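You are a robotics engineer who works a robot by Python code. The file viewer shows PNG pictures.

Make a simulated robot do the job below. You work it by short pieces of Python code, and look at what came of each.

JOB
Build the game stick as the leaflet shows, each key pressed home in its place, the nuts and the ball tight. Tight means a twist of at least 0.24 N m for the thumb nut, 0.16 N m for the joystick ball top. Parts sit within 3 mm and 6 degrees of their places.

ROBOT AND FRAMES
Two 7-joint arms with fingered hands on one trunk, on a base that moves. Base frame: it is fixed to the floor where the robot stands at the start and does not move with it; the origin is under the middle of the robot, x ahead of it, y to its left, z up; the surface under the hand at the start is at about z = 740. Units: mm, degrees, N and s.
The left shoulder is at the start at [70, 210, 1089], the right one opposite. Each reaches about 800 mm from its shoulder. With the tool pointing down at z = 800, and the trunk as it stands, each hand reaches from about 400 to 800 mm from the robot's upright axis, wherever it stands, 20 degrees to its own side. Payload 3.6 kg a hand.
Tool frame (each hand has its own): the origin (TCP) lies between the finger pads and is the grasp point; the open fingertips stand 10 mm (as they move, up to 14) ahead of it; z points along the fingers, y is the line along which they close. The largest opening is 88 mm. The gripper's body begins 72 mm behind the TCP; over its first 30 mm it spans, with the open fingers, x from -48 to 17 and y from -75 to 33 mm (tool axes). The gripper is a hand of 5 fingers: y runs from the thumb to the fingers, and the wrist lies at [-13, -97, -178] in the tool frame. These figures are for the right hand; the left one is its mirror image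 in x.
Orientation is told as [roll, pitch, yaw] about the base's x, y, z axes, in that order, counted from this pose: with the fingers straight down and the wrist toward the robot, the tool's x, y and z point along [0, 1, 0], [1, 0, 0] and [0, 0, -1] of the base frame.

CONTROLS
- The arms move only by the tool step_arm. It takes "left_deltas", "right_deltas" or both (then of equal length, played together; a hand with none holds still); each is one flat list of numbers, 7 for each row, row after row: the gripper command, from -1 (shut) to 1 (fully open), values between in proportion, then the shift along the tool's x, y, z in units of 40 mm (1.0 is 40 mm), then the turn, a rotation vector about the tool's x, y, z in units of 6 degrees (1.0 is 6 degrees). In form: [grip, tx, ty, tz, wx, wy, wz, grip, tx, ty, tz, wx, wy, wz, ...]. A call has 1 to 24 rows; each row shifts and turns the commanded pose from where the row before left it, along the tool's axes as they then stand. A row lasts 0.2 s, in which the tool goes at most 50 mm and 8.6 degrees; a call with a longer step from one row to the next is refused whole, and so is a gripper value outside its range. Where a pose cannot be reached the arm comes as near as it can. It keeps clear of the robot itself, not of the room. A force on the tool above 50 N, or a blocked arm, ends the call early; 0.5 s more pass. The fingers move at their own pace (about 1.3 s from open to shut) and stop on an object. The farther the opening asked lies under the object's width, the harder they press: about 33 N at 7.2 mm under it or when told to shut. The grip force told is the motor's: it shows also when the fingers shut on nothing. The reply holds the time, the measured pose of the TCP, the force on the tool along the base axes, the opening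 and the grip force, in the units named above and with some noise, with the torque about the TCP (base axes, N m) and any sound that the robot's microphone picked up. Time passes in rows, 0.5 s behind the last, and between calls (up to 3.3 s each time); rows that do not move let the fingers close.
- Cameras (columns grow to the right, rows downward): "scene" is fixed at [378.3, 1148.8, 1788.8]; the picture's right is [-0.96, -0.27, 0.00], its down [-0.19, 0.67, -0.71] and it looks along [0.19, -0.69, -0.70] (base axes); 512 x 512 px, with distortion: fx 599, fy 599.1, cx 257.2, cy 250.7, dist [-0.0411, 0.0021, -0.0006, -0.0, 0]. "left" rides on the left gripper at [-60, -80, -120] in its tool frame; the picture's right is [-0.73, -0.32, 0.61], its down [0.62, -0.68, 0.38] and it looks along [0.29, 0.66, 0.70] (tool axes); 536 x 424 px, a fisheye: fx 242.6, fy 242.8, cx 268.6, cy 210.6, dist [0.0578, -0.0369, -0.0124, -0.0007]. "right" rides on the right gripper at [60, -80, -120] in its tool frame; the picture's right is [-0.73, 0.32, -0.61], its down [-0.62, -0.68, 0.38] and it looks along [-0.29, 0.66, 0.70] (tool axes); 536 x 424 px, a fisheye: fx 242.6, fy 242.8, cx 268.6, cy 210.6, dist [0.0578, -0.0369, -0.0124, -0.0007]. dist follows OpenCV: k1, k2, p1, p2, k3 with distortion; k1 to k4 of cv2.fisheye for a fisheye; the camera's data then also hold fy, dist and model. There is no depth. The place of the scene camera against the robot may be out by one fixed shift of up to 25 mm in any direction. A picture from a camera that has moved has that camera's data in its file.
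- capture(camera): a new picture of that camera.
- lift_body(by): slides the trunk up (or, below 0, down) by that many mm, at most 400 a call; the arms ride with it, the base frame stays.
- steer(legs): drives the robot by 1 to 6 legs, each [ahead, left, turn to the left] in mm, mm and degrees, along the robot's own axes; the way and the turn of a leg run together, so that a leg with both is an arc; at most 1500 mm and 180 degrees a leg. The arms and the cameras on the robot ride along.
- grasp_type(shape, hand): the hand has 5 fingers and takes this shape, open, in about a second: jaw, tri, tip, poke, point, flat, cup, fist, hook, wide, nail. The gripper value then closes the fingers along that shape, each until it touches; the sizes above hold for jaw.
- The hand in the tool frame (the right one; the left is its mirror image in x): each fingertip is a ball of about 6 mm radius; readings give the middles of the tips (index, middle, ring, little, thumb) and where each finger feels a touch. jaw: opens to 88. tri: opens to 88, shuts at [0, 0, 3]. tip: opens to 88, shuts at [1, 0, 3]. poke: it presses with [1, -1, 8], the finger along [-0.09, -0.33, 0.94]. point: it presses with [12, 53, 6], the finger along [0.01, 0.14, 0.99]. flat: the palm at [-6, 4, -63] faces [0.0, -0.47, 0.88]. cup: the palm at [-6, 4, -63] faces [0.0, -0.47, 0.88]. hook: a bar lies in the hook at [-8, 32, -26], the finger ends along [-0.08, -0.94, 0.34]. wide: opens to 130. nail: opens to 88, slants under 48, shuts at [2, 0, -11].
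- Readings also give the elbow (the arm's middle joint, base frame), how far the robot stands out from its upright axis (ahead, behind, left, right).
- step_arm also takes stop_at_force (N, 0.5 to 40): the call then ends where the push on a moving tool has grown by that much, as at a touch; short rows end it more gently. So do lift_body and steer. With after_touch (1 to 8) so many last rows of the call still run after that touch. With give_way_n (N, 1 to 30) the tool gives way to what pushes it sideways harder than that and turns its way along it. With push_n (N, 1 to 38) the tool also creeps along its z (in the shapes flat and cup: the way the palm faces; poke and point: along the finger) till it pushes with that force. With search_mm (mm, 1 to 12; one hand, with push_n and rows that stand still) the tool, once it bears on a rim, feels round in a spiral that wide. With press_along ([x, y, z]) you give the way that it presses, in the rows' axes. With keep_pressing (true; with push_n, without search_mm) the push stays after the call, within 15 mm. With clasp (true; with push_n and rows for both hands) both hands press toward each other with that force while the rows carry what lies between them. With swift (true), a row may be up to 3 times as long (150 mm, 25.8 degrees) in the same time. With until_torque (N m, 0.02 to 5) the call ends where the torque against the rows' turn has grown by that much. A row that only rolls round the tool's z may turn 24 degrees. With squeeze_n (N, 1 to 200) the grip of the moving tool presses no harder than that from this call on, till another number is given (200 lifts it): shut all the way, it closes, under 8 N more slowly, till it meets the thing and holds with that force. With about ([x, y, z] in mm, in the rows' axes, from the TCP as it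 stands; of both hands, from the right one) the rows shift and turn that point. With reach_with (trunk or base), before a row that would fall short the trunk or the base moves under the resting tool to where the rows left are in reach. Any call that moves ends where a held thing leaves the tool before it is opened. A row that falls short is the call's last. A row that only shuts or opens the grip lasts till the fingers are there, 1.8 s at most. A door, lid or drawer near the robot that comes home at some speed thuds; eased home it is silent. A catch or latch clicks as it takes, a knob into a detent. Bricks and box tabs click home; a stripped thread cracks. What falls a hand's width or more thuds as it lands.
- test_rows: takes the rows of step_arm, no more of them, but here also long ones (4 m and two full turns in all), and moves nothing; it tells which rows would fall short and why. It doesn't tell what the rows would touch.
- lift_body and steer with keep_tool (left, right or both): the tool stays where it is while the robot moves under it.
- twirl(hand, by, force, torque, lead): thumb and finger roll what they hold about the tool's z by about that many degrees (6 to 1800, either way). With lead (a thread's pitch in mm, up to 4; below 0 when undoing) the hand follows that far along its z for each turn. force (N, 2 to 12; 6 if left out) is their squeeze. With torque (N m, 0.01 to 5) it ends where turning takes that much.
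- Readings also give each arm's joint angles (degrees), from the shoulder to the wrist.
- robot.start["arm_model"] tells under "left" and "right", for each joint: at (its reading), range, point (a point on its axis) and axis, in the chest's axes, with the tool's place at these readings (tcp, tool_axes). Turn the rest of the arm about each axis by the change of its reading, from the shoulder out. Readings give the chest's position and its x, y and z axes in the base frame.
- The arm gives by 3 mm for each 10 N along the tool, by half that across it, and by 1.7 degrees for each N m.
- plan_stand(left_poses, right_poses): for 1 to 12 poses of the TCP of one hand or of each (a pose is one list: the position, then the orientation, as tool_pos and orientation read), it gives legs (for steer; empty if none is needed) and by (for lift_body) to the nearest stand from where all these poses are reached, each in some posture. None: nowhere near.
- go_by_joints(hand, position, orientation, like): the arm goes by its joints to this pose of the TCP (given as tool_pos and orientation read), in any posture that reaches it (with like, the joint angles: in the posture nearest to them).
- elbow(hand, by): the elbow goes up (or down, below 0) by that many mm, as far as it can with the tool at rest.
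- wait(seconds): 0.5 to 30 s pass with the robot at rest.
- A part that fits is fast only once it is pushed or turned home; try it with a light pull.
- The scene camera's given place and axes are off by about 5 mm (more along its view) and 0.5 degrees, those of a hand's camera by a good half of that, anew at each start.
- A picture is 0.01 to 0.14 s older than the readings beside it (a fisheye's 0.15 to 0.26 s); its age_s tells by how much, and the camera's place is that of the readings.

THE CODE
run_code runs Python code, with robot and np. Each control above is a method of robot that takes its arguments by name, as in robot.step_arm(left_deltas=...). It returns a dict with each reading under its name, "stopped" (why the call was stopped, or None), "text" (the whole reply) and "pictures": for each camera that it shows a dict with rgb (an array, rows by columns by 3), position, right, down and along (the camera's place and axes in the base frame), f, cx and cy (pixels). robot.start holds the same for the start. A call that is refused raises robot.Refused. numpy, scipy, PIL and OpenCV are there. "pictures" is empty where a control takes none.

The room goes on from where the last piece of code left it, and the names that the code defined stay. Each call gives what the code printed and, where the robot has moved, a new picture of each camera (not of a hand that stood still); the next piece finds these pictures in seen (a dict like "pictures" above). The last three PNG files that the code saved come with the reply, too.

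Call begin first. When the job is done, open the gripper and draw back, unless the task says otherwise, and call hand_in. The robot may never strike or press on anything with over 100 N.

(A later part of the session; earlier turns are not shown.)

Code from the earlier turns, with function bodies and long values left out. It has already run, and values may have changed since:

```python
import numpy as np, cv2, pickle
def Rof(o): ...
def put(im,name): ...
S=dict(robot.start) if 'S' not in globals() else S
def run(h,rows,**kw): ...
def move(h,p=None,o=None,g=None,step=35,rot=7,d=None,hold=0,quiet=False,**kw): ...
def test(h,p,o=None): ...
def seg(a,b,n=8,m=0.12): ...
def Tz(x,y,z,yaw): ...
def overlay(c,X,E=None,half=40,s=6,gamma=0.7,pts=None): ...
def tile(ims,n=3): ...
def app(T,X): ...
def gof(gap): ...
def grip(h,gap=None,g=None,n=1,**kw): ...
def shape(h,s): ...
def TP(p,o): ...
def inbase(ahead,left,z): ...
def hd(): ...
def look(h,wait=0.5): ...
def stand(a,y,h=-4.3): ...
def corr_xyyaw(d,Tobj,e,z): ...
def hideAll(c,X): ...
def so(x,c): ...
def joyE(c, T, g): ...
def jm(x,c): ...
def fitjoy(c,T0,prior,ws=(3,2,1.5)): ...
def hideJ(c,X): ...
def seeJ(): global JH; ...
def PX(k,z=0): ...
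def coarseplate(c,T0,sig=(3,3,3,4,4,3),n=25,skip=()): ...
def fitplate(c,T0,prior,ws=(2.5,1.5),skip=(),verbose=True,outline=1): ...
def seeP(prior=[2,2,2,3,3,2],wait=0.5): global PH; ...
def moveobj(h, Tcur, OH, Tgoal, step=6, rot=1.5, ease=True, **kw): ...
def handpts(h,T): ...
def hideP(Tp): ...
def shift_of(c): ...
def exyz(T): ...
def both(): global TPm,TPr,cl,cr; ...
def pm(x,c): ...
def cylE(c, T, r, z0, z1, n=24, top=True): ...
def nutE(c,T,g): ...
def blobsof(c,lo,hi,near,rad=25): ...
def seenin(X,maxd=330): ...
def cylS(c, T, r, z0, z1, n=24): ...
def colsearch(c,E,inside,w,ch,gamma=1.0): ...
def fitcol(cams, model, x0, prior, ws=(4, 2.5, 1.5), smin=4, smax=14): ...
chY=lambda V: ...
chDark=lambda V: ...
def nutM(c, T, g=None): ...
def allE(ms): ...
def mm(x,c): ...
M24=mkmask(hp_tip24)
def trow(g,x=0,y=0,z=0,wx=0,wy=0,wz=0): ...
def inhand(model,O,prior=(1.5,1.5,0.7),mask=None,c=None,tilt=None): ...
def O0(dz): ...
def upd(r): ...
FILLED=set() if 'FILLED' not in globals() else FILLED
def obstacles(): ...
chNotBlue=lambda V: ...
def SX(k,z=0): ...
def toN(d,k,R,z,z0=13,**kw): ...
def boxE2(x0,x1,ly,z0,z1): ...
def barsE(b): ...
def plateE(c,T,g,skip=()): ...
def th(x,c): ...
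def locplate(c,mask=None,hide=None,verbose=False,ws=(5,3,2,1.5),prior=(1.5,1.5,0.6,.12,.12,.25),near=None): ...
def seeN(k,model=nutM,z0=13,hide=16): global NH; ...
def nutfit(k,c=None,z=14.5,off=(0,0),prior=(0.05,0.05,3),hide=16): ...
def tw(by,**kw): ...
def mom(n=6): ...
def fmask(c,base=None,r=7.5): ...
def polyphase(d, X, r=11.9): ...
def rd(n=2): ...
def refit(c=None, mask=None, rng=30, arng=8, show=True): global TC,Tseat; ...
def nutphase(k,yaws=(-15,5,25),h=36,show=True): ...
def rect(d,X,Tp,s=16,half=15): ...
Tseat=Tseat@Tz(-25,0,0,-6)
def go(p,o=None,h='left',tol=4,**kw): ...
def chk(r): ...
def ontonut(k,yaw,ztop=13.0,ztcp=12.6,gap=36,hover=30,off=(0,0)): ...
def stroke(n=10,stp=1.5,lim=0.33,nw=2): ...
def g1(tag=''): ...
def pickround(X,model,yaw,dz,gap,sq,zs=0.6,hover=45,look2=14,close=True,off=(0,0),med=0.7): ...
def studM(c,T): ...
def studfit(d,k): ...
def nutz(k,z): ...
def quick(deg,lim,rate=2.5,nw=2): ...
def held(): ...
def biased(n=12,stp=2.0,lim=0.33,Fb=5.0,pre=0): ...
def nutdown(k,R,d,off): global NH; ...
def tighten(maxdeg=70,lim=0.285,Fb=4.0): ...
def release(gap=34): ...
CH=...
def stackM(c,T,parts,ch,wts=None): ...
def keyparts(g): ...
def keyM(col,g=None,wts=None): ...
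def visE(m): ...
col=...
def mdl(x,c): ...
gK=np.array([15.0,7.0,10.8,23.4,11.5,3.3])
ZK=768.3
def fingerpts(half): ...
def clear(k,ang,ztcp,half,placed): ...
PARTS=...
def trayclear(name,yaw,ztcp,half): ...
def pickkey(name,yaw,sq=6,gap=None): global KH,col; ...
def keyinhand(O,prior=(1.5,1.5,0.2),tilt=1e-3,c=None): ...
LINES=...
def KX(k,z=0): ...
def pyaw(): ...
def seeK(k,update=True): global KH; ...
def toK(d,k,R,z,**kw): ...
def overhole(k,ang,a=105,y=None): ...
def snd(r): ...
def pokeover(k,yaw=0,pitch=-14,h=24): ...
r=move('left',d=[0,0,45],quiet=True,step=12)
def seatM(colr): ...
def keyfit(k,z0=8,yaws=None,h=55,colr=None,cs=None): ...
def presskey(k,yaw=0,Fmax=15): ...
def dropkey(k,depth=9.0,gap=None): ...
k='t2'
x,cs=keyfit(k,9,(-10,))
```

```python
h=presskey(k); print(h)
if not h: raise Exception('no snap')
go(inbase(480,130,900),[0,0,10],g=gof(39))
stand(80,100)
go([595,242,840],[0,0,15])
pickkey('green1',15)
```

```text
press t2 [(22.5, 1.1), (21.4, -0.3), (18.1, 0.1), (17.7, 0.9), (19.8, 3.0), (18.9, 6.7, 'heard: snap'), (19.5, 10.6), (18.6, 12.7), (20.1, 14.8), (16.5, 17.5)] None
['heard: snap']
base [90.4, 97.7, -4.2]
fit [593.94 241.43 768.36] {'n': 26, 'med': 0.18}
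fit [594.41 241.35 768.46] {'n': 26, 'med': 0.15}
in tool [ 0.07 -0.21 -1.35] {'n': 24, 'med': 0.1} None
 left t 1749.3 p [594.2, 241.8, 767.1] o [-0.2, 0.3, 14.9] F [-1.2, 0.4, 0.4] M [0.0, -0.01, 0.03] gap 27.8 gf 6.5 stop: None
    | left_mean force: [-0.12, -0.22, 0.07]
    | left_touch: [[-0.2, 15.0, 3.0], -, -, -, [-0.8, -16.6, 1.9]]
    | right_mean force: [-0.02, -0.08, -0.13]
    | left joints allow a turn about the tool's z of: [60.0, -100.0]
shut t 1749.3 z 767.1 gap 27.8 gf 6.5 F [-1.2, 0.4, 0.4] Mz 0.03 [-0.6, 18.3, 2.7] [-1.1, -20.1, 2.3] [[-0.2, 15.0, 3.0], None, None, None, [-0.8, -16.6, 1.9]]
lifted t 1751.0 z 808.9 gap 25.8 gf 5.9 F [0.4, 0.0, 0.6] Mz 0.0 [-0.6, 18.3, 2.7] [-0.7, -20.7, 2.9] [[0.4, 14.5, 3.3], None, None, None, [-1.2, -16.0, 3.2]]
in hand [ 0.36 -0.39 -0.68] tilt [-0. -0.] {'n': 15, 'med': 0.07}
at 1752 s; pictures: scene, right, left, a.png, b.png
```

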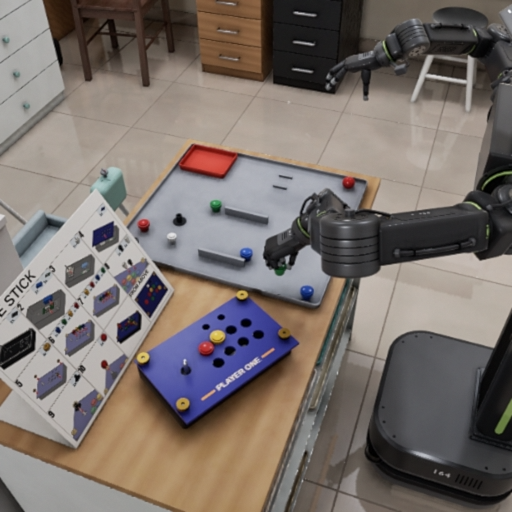

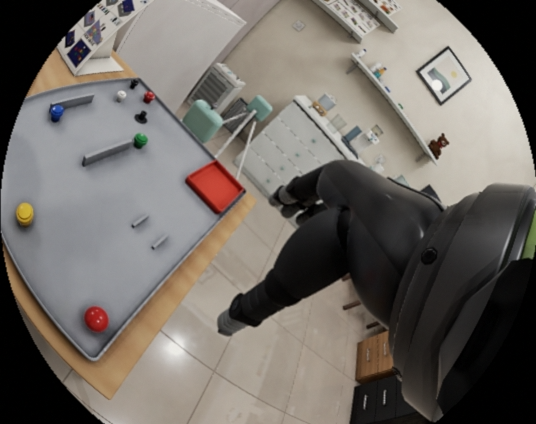

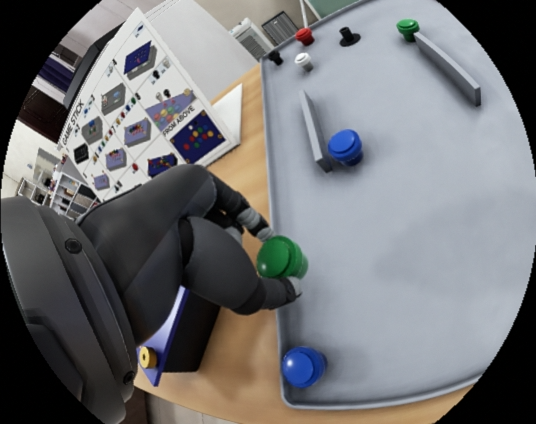

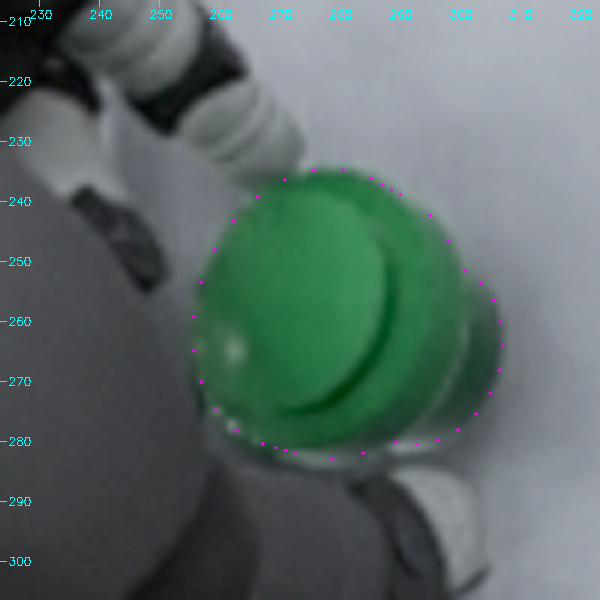

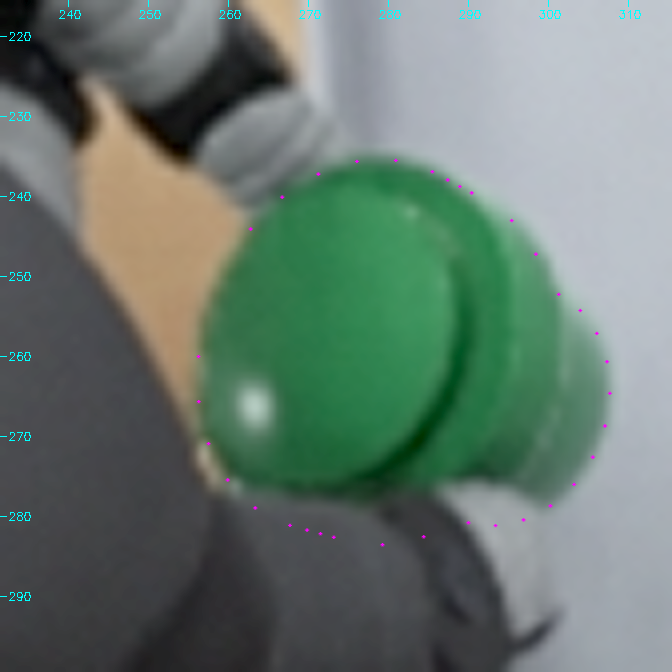

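```python
open('lib27.py','a').write('''
def overhole(k,ang,a=105,y=None):
    global KH
    y=KX(k)[1]-150 if y is None else y
    go(inbase(490,130,915),[0,0,hd()+pyaw()+ang+4]); stand(a,y)
    R=Rof([0,0,pyaw()+ang]); go(KX(k,75),R)
    d,e=seeK(k,update=False)
    if np.abs(d['x'][:2]).max()>2.5: refit(mask=M24,rng=8,arng=2,show=False); d,e=seeK(k,update=False)
    O,_=keyinhand(KH,prior=(0.8,0.8,0.1),c=d if False else None)
    if col not in('blue','black') and np.linalg.norm(O[:2,3]-KH[:2,3])>1.8: raise Exception('key moved in the hand')
    chk(toK(d,k,R,15,step=14)); d,e=seeK(k,update=False)
    for i in range(3):
        chk(toK(d,k,R,3,step=6,stop_at_force=3)); d,e=seeK(k,update=False)
        if np.hypot(*e[:2])<0.5: break
    put(overlay(d,KX(k,8),np.concatenate([d['E'],visE(keyM(col)(d,d['T']@KH))]),half=60,s=5),'b.png')
    return d,e
''');exec(open('lib27.py').read())
k='t3'; d,e=overhole(k,12)
dropkey(k)
x,cs=keyfit(k,9,(-10,))
```

```text
base [125.9, 281.8, -4.1]
   err (bottom) [-1.07 -0.16 51.82] loc [-0.31 -0.38 -0.04 -0.   -0.01 -0.01] [0.2, -0.02, -0.39]
in hand [ 0.39 -0.45 -0.68] tilt [-0. -0.] {'n': 15, 'med': 0.17}
   err (bottom) [ 1.1  -0.51 15.43] loc [ 0.28 -0.08 -0.33 -0.02  0.01  0.01] [0.37, 0.26, 0.09]
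   err (bottom) [-0.55 -0.15  3.52] loc [ 0.09 -0.05  0.11 -0.    0.01  0.03] [0.1, 0.11, -0.01]
   err (bottom) [ 0.58 -0.14  2.99] loc [ 0.34  0.44  0.46 -0.01  0.01 -0.  ] [-0.33, 0.15, 0.0]
   err (bottom) [-0.26  0.29  3.29] loc [ 0.46  0.08  0.28 -0.01  0.01  0.01] [0.14, 0.08, 0.11]
lower None [0.5, -0.3, 0.3] []
   err (bottom) [-0.26  0.13 -5.53] loc [ 0.05  1.63 -0.18 -0.01  0.01  0.04] [0.46, 0.16, -0.24]
open [0.1, 0.0, 0.1] [] None
t3 collar top [-0.14 -0.02  8.32] {'n': 23, 'med': 0.27}
at 1771 s; pictures: scene, right, left, b.png, a.png
```

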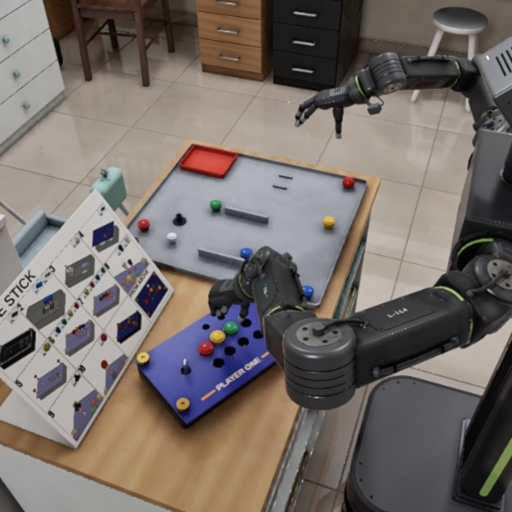

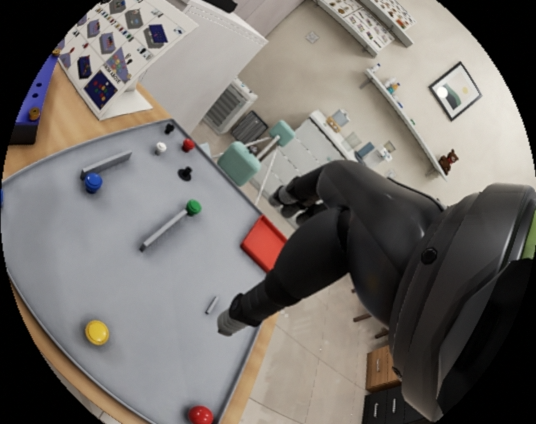

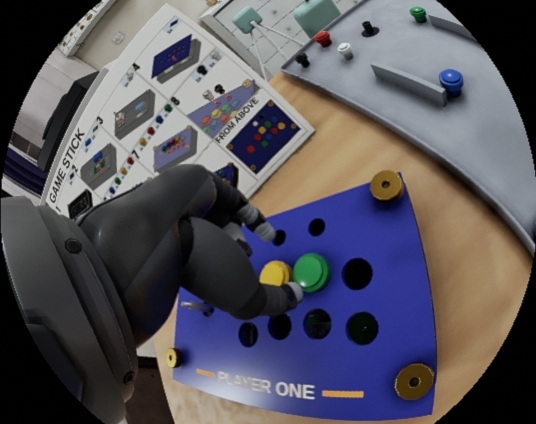

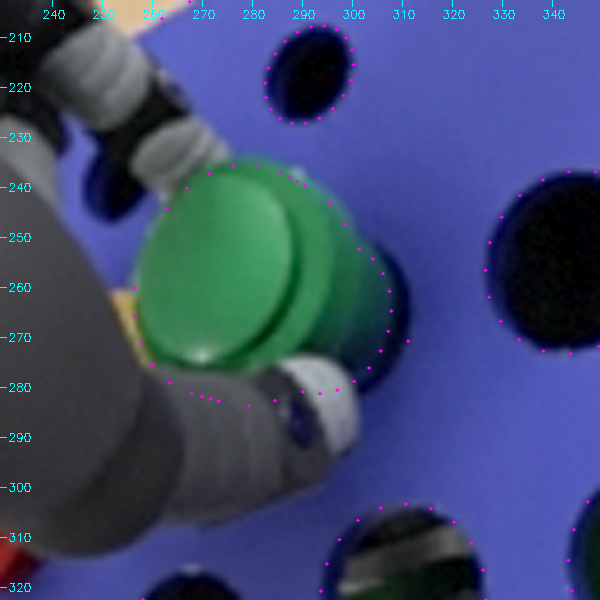

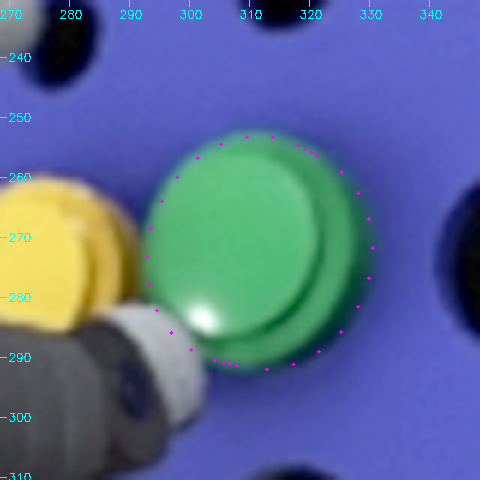

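```python
h=presskey(k); print(h)
if not h: raise Exception('no snap')
go(inbase(500,130,900),[0,0,-15],g=gof(39))
stand(105,70)
go([692,182,840],[0,0,-22])
c=look('left'); c['mask']=fmask(c)
x,info=fitcol([c],lambda x,c:keyM('blue')(c,Tz(*x,0)),PARTS['blue2']+[ZK],[8,8,0.05],ws=(10,7,4,2.5,1.5)); print(x,info); PARTS['blue2']=list(x[:2])
put(overlay(c,x,np.concatenate([visE(keyM('blue')(c,Tz(*x,0))),seg([700,208,767],[822,198,767],20)]),half=90,s=4),'a.png')
```

```text
press t3 [(22.6, -0.1), (22.2, 1.2), (21.1, -0.5), (20.1, -0.7), (19.0, 2.5), (19.8, 6.1, 'heard: snap'), (20.5, 10.4), (20.7, 11.6), (20.7, 17.0)] None
['heard: snap']
base [104.6, 70.0, -4.2]
[691.61 180.41 768.3 ] {'n': 31, 'med': 0.13}
at 1792 s; pictures: scene, right, left, a.png
```

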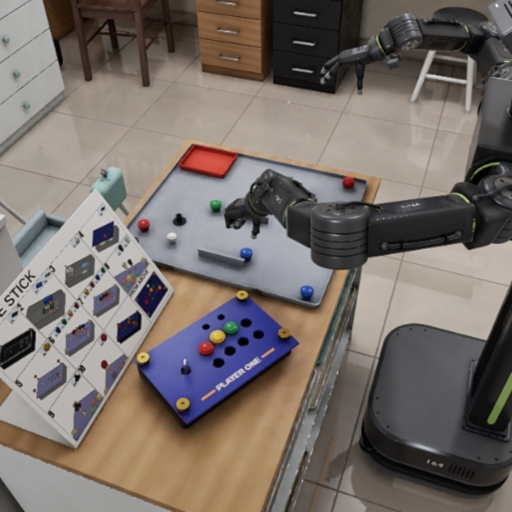

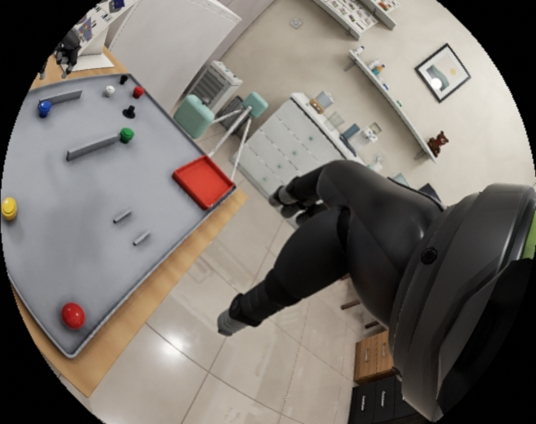

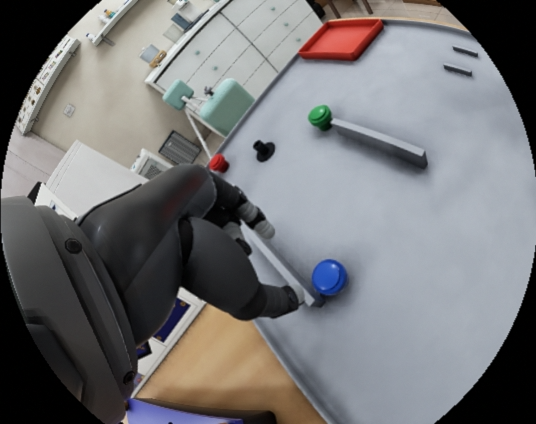

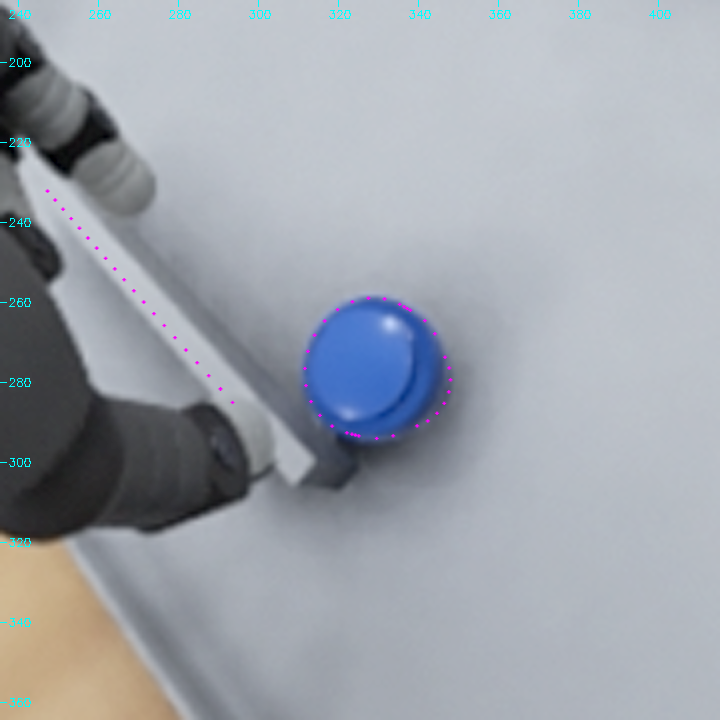

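```python
LINES['rail1']=((678,209),(822,198),5,768)
go([692,181,830],[0,0,-6])
pickkey('blue2',-6)
k='t4'; d,e=overhole(k,10)
dropkey(k)
x,cs=keyfit(k,9,(-10,))
```

```text
fit [692.08 179.81 768.41] {'n': 28, 'med': 0.24}
fit [692.7  179.79 768.6 ] {'n': 26, 'med': 0.12}
in tool [-0.13 -1.44 -1.11] {'n': 19, 'med': 0.2} None
 left t 1801.6 p [691.0, 179.0, 766.6] o [0.2, -0.2, -6.2] F [-0.3, 0.4, -0.5] M [0.01, -0.03, 0.01] gap 27.9 gf 5.8 stop: None
    | left_mean force: [0.04, -0.13, 0.11]
    | left_touch: [[-1.0, 16.0, 2.6], -, -, -, [0.6, -15.6, 1.2]]
    | right_mean force: [0.08, 0.15, 0.23]
    | left joints allow a turn about the tool's z of: [30.0, -100.0]
shut t 1801.6 z 766.6 gap 27.9 gf 5.8 F [-0.3, 0.4, -0.5] Mz 0.01 [0.2, 18.8, 3.1] [0.2, -18.8, 1.4] [[-1.0, 16.0, 2.6], None, None, None, [0.6, -15.6, 1.2]]
lifted t 1803.3 z 808.8 gap 27.3 gf 5.7 F [-0.7, 0.0, -0.1] Mz 0.01 [0.2, 18.8, 3.1] [-0.2, -20.0, 2.0] [[-0.7, 16.5, 2.6], None, None, None, [0.9, -15.1, 2.8]]
in hand [ 0.22  0.11 -0.77] tilt [-0.  0.] {'n': 15, 'med': 0.14}
base [128.3, 262.6, -4.5]
   err (bottom) [-0.98  1.88 51.89] loc [0.01 0.3  0.33 0.01 0.01 0.  ] [0.34, 0.1, -0.4]
in hand [ 0.09  0.35 -0.77] tilt [-0.  0.] {'n': 7, 'med': 0.2}
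   err (bottom) [-0.24 -0.07 14.44] loc [-0.41 -0.05 -0.06 -0.    0.01 -0.09] [0.37, -0.04, -0.15]
   err (bottom) [0.49 0.41 3.05] loc [ 0.21  0.43 -0.27 -0.02  0.01 -0.09] [-0.52, 0.37, -0.17]
   err (bottom) [-0.36 -0.37  3.39] loc [ 0.08  0.48  0.48  0.01  0.02 -0.08] [0.19, -0.17, 0.31]
   err (bottom) [0.17 0.64 2.07] loc [-0.56  0.37 -0.3  -0.02  0.01 -0.02] [0.17, 0.01, -0.16]
lower None [0.6, -0.1, 0.6] []
   err (bottom) [ 0.09  0.02 -5.88] loc [-0.18  0.39  0.21  0.01  0.02 -0.05] [0.74, -0.18, -0.38]
open [0.5, -0.7, -0.3] [] None
t4 collar top [ 0.11 -0.05 10.44] {'n': 23, 'med': 0.2}
at 1822 s; pictures: scene, right, left, b.png, a.png
```

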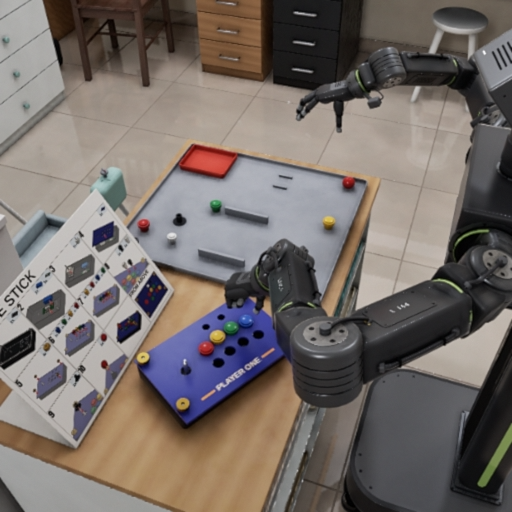

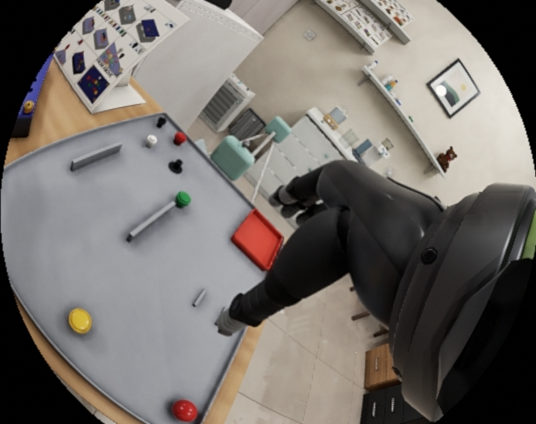

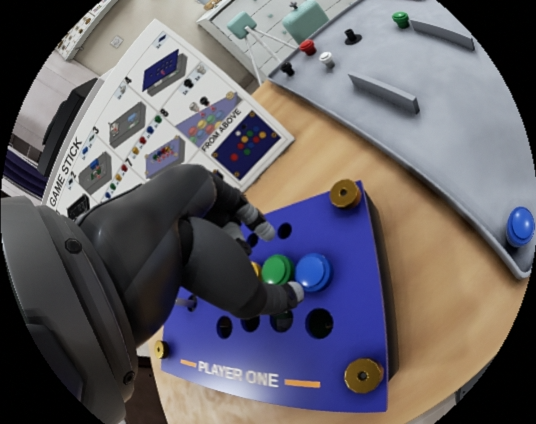

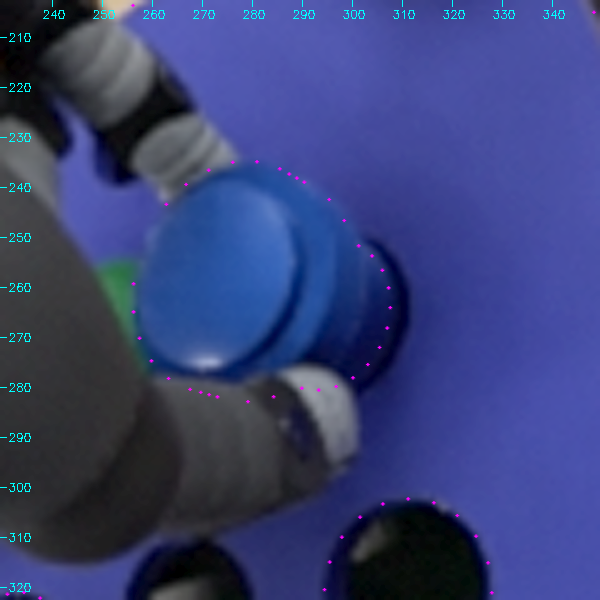

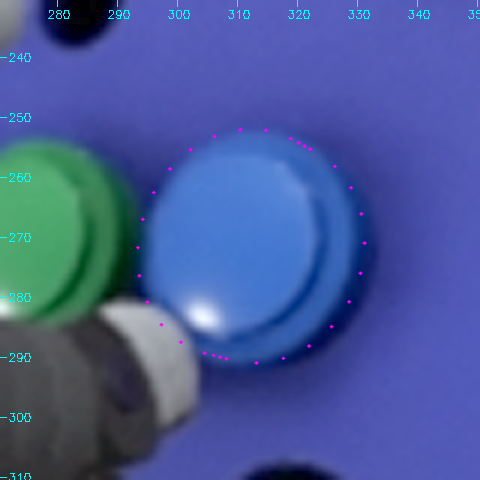

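```python
h=presskey(k); print(h)
if not h: raise Exception('no snap')
go(inbase(520,110,900),[0,0,10],g=gof(39))
stand(170,-90)
go([822,28,840],[0,0,10])
c=look('left'); c['mask']=fmask(c)
x,info=fitcol([c],lambda x,c:keyM('green')(c,Tz(*x,0)),PARTS['green2']+[ZK],[8,8,0.05],ws=(10,7,4,2.5,1.5)); print(x,info); PARTS['green2']=list(x[:2])
put(overlay(c,x,np.concatenate([visE(keyM('green')(c,Tz(*x,0))),seg([690,38,767],[810,28,767],20)]),half=90,s=4),'a.png')
```

```text
press t4 [(22.8, -0.4), (20.0, 0.1), (19.1, 0.2), (18.8, 3.9, 'heard: snap'), (20.6, 6.1), (19.0, 6.3), (18.4, 12.3), (18.5, 16.2)] None
['heard: snap']
base [158.9, -93.9, -4.8]
[821.    26.34 768.3 ] {'n': 31, 'med': 0.19}
at 1845 s; pictures: scene, right, left, a.png
```

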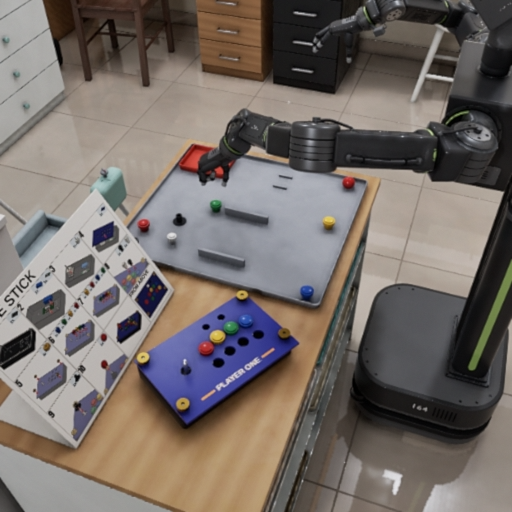

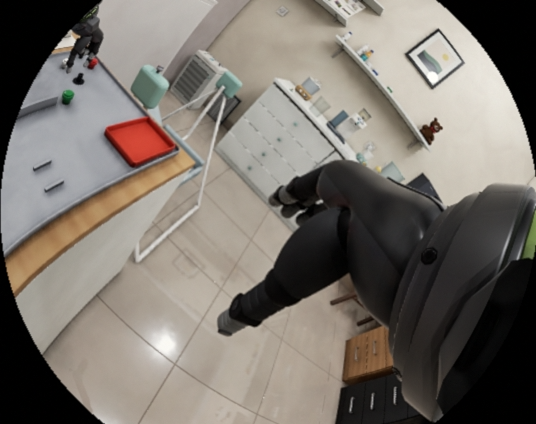

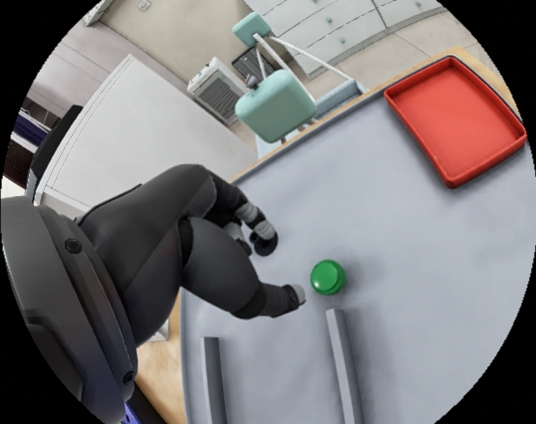

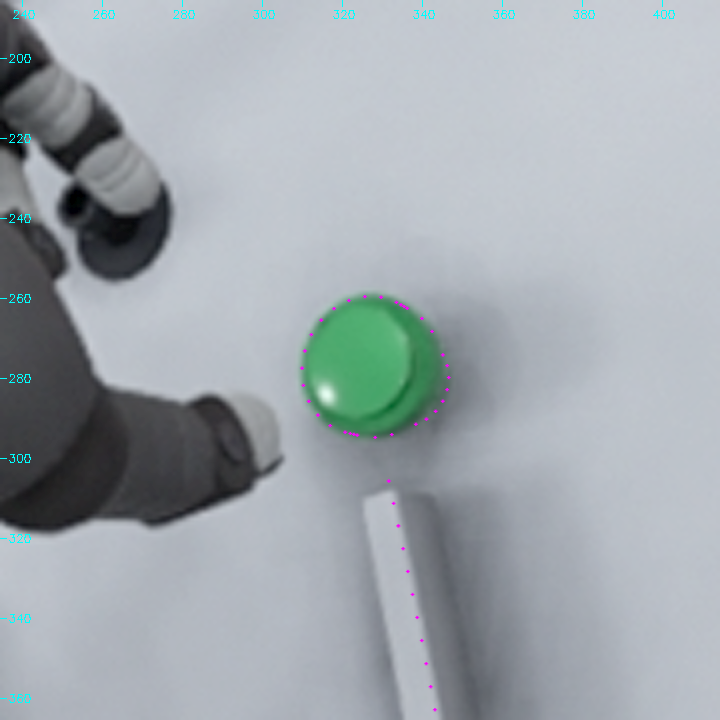

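```python
LINES['rail2']=((668,41),(794,31),5,770); print(trayclear('green2',40,767.6,19.5))
go([821,26,830],[0,0,40])
pickkey('green2',40)
k='b1'; d,e=overhole(k,45)
dropkey(k)
x,cs=keyfit(k,9,(-10,))
```

```text
(np.float64(10.8), 'rail2')
fit [820.83  25.66 768.44] {'n': 28, 'med': 0.18}
fit [820.88  25.97 768.53] {'n': 27, 'med': 0.17}
in tool [-0.54 -0.33 -2.44] {'n': 21, 'med': 0.14} None
 left t 1853.9 p [820.7, 25.8, 766.4] o [0.0, 0.0, 40.1] F [-0.6, -0.5, 0.9] M [0.02, 0.04, -0.01] gap 24.4 gf 5.6 stop: None
    | left_mean force: [0.08, 0.07, 0.02]
    | left_touch: [[-0.4, 15.1, 4.2], -, -, -, [-0.3, -15.6, 2.5]]
    | right_mean force: [-0.32, 0.03, 0.4]
    | left joints allow a turn about the tool's z of: [60.0, -40.0]
shut t 1853.9 z 766.4 gap 24.4 gf 5.6 F [-0.6, -0.5, 0.9] Mz -0.01 [-0.4, 18.9, 3.7] [0.1, -19.8, 3.9] [[-0.4, 15.1, 4.2], None, None, None, [-0.3, -15.6, 2.5]]
lifted t 1855.6 z 807.4 gap 24.4 gf 6.0 F [-0.9, 0.4, 0.8] Mz 0.02 [-0.4, 18.9, 3.7] [0.1, -19.8, 3.9] [[0.6, 15.2, 4.0], None, None, None, [0.6, -14.9, 3.0]]
in hand [-0.06  0.17 -0.78] tilt [-0.  0.] {'n': 15, 'med': 0.13}
base [136.5, 369.8, -3.9]
   err (bottom) [ 0.3  -0.91 51.33] loc [-0.01  0.64  0.23 -0.   -0.   -0.04] [-0.17, 0.04, 0.16]
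in hand [-0.01 -0.14 -0.77] tilt [-0.  0.] {'n': 14, 'med': 0.13}
   err (bottom) [-0.09  0.52 14.21] loc [ 0.45 -0.04 -0.46 -0.01 -0.   -0.06] [-0.45, -0.01, -0.33]
   err (bottom) [ 0.05 -0.13  4.04] loc [ 0.39 -0.21  0.15 -0.02 -0.   -0.11] [-0.01, -0.22, 0.19]
lower None [0.1, 0.2, -0.3] []
   err (bottom) [-0.1   0.59 -4.5 ] loc [ 0.12  0.36 -0.38 -0.    0.01 -0.06] [-0.22, -0.22, -0.12]
open [0.2, -0.4, 0.1] [] None
b1 collar top [-0.06  0.01  8.16] {'n': 27, 'med': 0.3}
at 1874 s; pictures: scene, right, left, b.png, a.png
```

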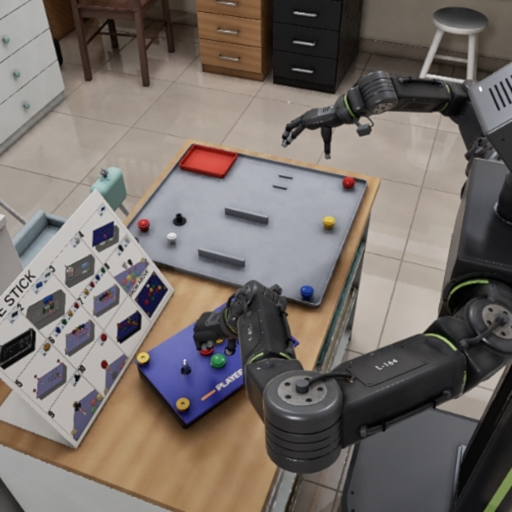

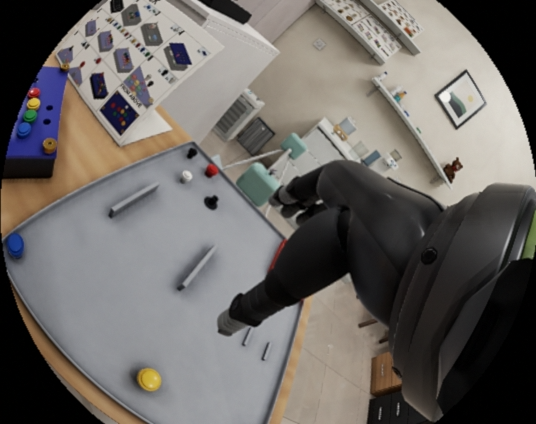

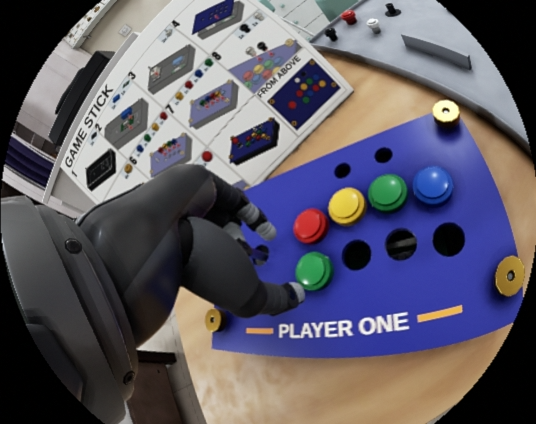

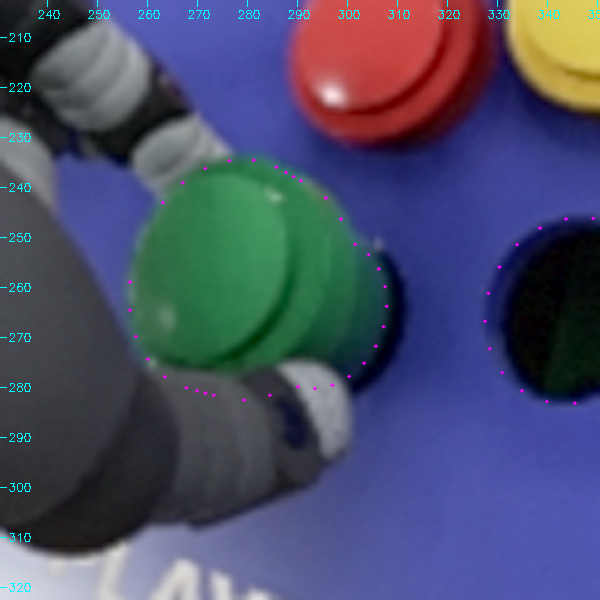

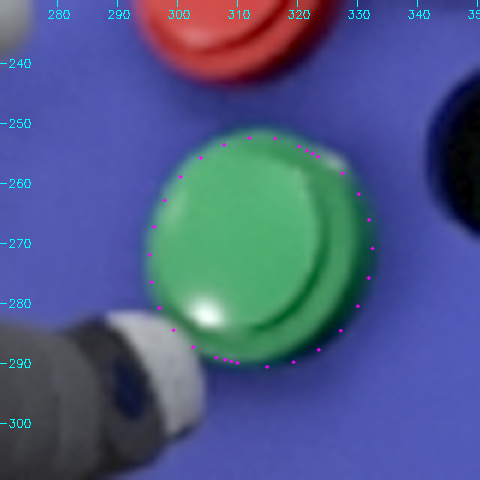

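```python
h=presskey(k); print(h)
if not h: raise Exception('no snap')
go(inbase(490,130,900),[0,0,-15],g=gof(38))
stand(40,120)
print([(a,)+trayclear('blue1',a,767.6,19) for a in range(-40,-15,4)])
go([525,262,840],[0,0,-32])
pickkey('blue1',-32,gap=38)
```

```text
press b1 [(22.8, 0.4), (20.2, -1.1), (19.4, 0.1), (19.2, 2.2), (19.1, 3.5, 'heard: snap'), (19.5, 9.4), (19.3, 10.2), (19.2, 12.5), (19.9, 17.6)] None
['heard: snap']
base [44.5, 119.3, -4.6]
[(-40, np.float64(3.8), 'left'), (-36, np.float64(5.4), 'left'), (-32, np.float64(6.4), 'front'), (-28, np.float64(5.6), 'front'), (-24, np.float64(4.9), 'front'), (-20, np.float64(4.4), 'front'), (-16, np.float64(3.9), 'front')]
fit [525.26 261.21 768.34] {'n': 29, 'med': 0.16}
fit [524.45 262.1  768.37] {'n': 24, 'med': 0.1}
in tool [ 0.21 -0.34  0.37] {'n': 17, 'med': 0.1} None
 left t 1902.7 p [525.0, 262.2, 768.6] o [0.0, 0.0, -32.0] F [-0.4, 0.9, 0.4] M [-0.03, 0.0, -0.03] gap 26.7 gf 5.9 stop: None
    | left_mean force: [-0.05, -0.21, 0.06]
    | left_touch: [[-0.7, 13.6, 3.5], -, -, -, [0.2, -15.7, 1.8]]
    | right_mean force: [0.06, -0.18, -0.01]
    | left joints allow a turn about the tool's z of: [20.0, -130.0]
shut t 1902.7 z 768.6 gap 26.7 gf 5.9 F [-0.4, 0.9, 0.4] Mz -0.03 [-0.2, 18.1, 3.4] [-0.2, -20.7, 1.9] [[-0.7, 13.6, 3.5], None, None, None, [0.2, -15.7, 1.8]]
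lifted t 1904.3 z 809.4 gap 26.7 gf 5.9 F [-0.6, -1.0, -0.3] Mz -0.01 [-0.2, 18.1, 3.4] [0.3, -19.4, 1.7] [[0.3, 15.1, 2.4], None, None, None, [-1.5, -16.1, 2.2]]
in hand [ 0.25 -0.91 -0.57] tilt [ 0. -0.] {'n': 15, 'med': 0.1}
at 1905 s; pictures: scene, right, left, a.png, b.png
```

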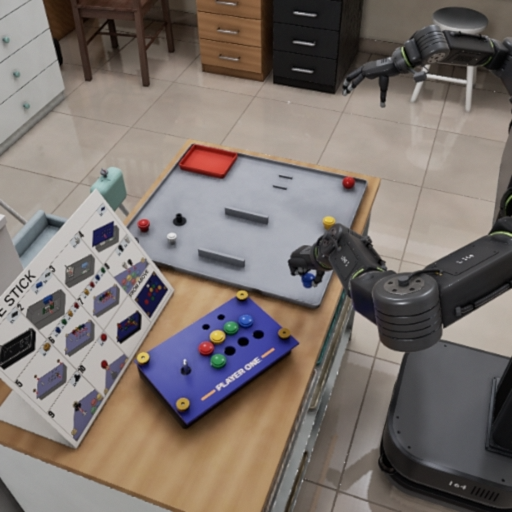

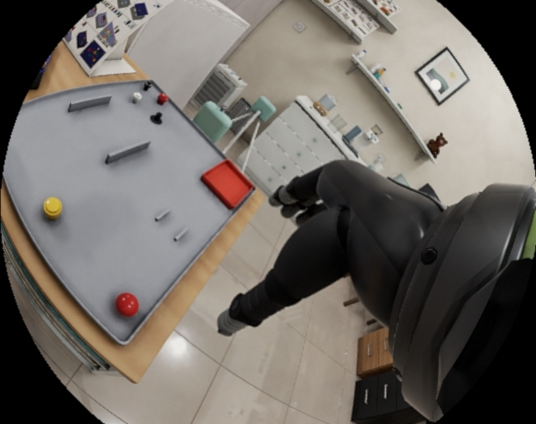

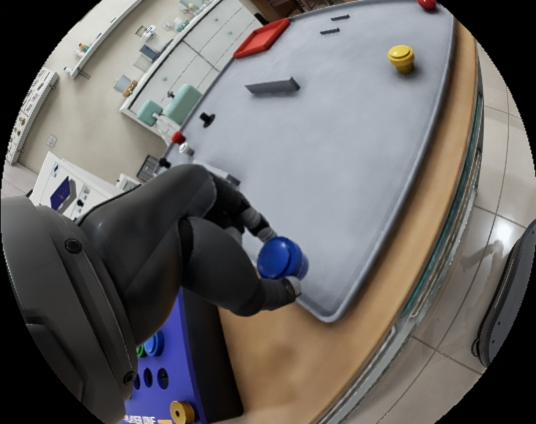

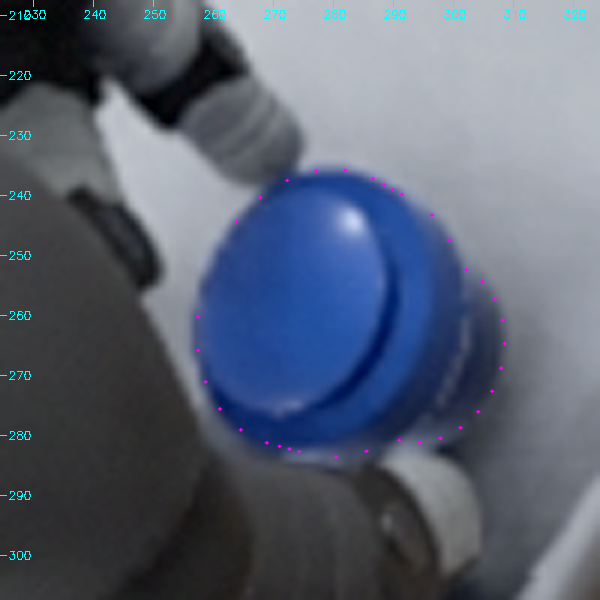

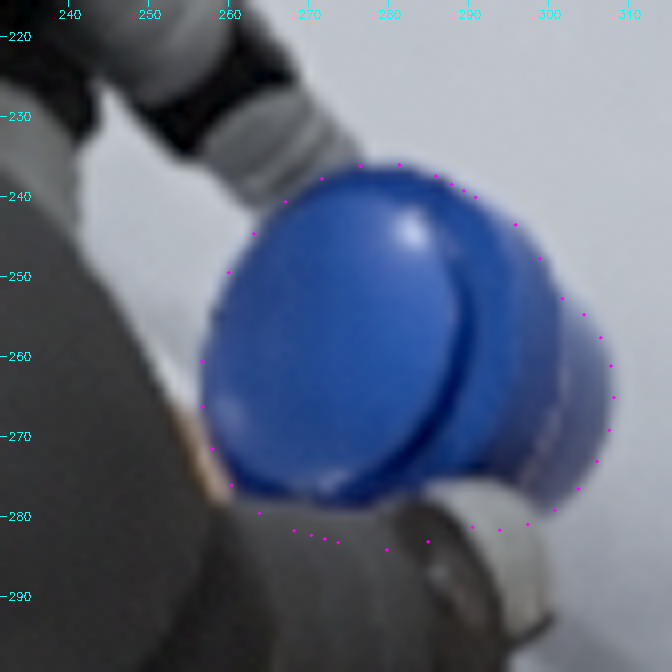

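```python
k='b2'; print([(a,round(clear(k,a,18,18,['t1','t2','t3','t4','b1']),1)) for a in range(25,70,5)])
d,e=overhole(k,33)
dropkey(k,depth=e[2]+4.5)
x,cs=keyfit(k,9,(-10,))
```

```text
[(25, np.float64(2.6)), (30, np.float64(3.9)), (35, np.float64(4.0)), (40, np.float64(3.2)), (45, np.float64(2.9)), (50, np.float64(2.9)), (55, np.float64(3.2)), (60, np.float64(4.0)), (65, np.float64(3.7))]
base [129.3, 333.4, -4.3]
   err (bottom) [-1.68 -1.95 52.43] loc [ 0.19 -0.07 -0.1  -0.   -0.   -0.02] [0.09, -0.04, 0.03]
in hand [ 0.21 -0.98 -0.57] tilt [-0. -0.] {'n': 11, 'med': 0.21}
   err (bottom) [-0.12  0.45 15.6 ] loc [ 0.66  1.47 -0.08 -0.01  0.    0.04] [0.17, 0.34, 0.12]
   err (bottom) [0.42 0.03 3.24] loc [-0.1   0.4  -0.17 -0.01  0.    0.  ] [-0.03, 0.24, -0.02]
lower None [-0.1, 0.4, -0.3] []
   err (bottom) [ 0.4  -0.04 -5.3 ] loc [ 0.71  0.16 -0.41 -0.01  0.02 -0.04] [-0.3, 0.08, -0.4]
open [0.8, 0.9, 0.6] [] None
b2 collar top [-0.05  0.06 10.65] {'n': 18, 'med': 0.2}
at 1921 s; pictures: scene, right, left, b.png, a.png
```

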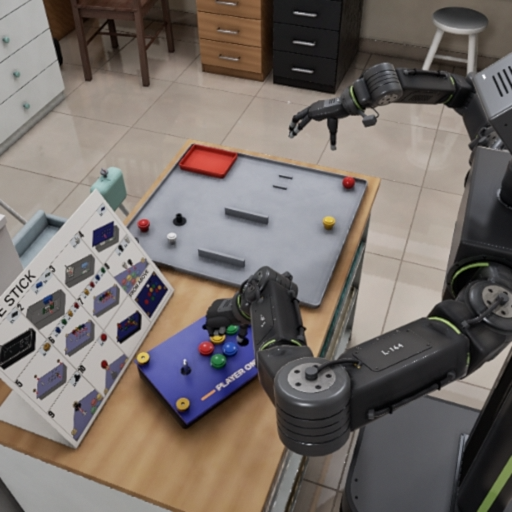

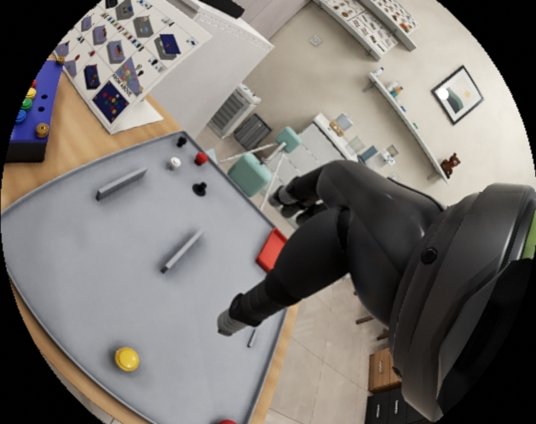

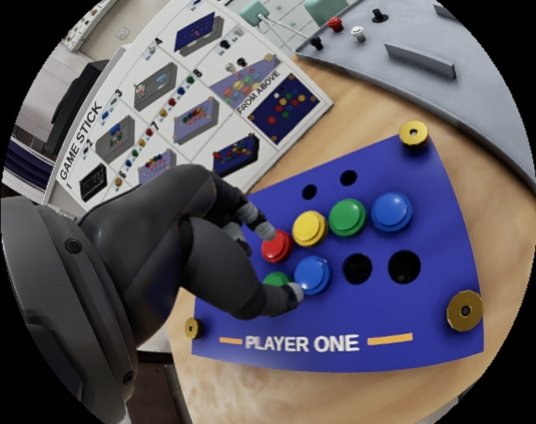

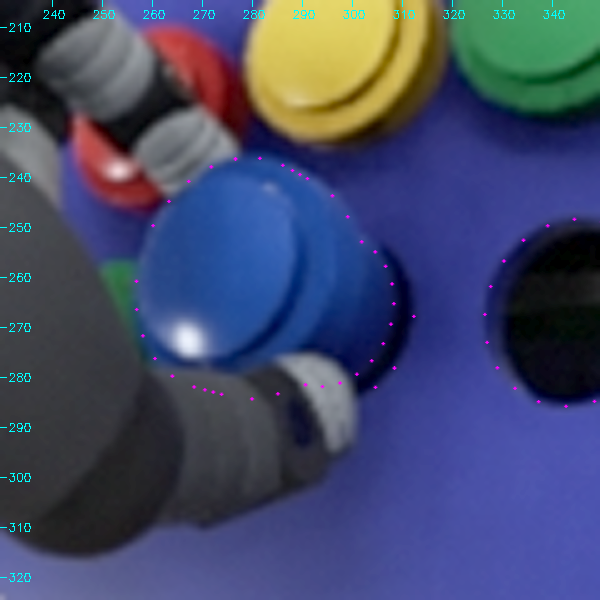

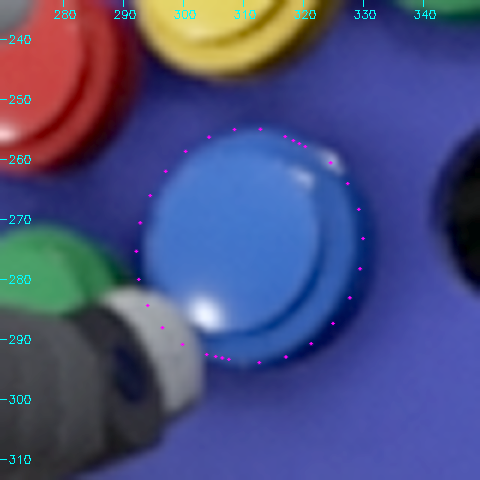

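```python
h=presskey(k); print(h)
if not h: raise Exception('no snap')
go(inbase(520,130,920),[0,0,0],g=gof(39))
stand(184,20)
print(S['chest position'],S['trunk travel left (down, up)'])
for nm,yaw in (('red2',0),('red2',15),('red2',30),('black',15),('black',30)):
    print(nm,yaw,test('left',PARTS[nm]+[767],[0,0,yaw]).split('\n')[0:2])
```

```text
press b2 [(22.4, -0.5), (21.3, -0.1), (19.5, 0.2), (20.1, 4.7, 'heard: snap'), (19.7, 8.6), (19.2, 8.9), (19.2, 11.4), (19.1, 12.2), (19.9, 18.2)] None
['heard: snap']
STOP stopped in leg 1: the robot was blocked (the scanner: something stands in the base's way); the commanded pose is now the measured one
base [181.7, 29.0, -4.3]
[183.6, 26.7, 1083.8] [-620.0, 320.0]
red2 0 ['left hand would fall short: row 9 (row 9: the arm is stretched; short by 25.0 mm and 0.0 degrees; no clear posture reaches the last pose from here; it does with the base 100.0 mm ahead and 0.0 to the left; with reach_with the robot looks for a place from which the rows are in reach)', 'left fingertips at the last pose, as now bent (base frame): [[995.0, 146.0, 764.0], [966.0, 153.0, 807.0], [963.0, 167.0, 814.0], [962.0, 177.0, 819.0], [943.0, 146.0, 764.0]]']
red2 15 ['left hand would fall short: row 9 (row 9: the arm is stretched; short by 28.0 mm and 1.0 degrees; no clear posture reaches the last pose from here; it does with the base 100.0 mm ahead and 0.0 to the left; with reach_with the robot looks for a place from which the rows are in reach)', 'left fingertips at the last pose, as now bent (base frame): [[994.0, 153.0, 764.0], [965.0, 152.0, 807.0], [958.0, 165.0, 814.0], [954.0, 174.0, 819.0], [944.0, 139.0, 764.0]]']
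red2 30 ['left hand would fall short: row 8, 9 (row 8: the arm is stretched; short by 4.0 mm and 0.0 degrees; no clear posture reaches the last pose from here; it does with the base 100.0 mm ahead and 0.0 to the left; with reach_with the robot looks for a place from which the rows are in reach)', 'left fingertips at the last pose, as now bent (base frame): [[992.0, 159.0, 764.0], [963.0, 151.0, 807.0], [954.0, 161.0, 814.0], [948.0, 170.0, 819.0], [947.0, 133.0, 764.0]]']
black 15 ['left hand would fall short: row 9 (row 9: the arm is stretched; short by 21.0 mm and 1.0 degrees; no clear posture reaches the last pose from here; it does with the base 100.0 mm ahead and 0.0 to the left; with reach_with the robot looks for a place from which the rows are in reach)', 'left fingertips at the last pose, as now bent (base frame): [[993.0, 217.0, 764.0], [963.0, 216.0, 807.0], [957.0, 229.0, 814.0], [953.0, 239.0, 819.0], [943.0, 204.0, 764.0]]']
black 30 ['left hand would fall short: row 9 (row 9: the arm is stretched; short by 29.0 mm and 3.0 degrees; no clear posture reaches the last pose from here; it does with the base 100.0 mm ahead and 0.0 to the left; with reach_with the robot looks for a place from which the rows are in reach)', 'left fingertips at the last pose, as now bent (base frame): [[991.0, 223.0, 764.0], [962.0, 215.0, 807.0], [952.0, 225.0, 814.0], [947.0, 234.0, 819.0], [946.0, 197.0, 764.0]]']
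at 1944 s; pictures: scene, right, left
```

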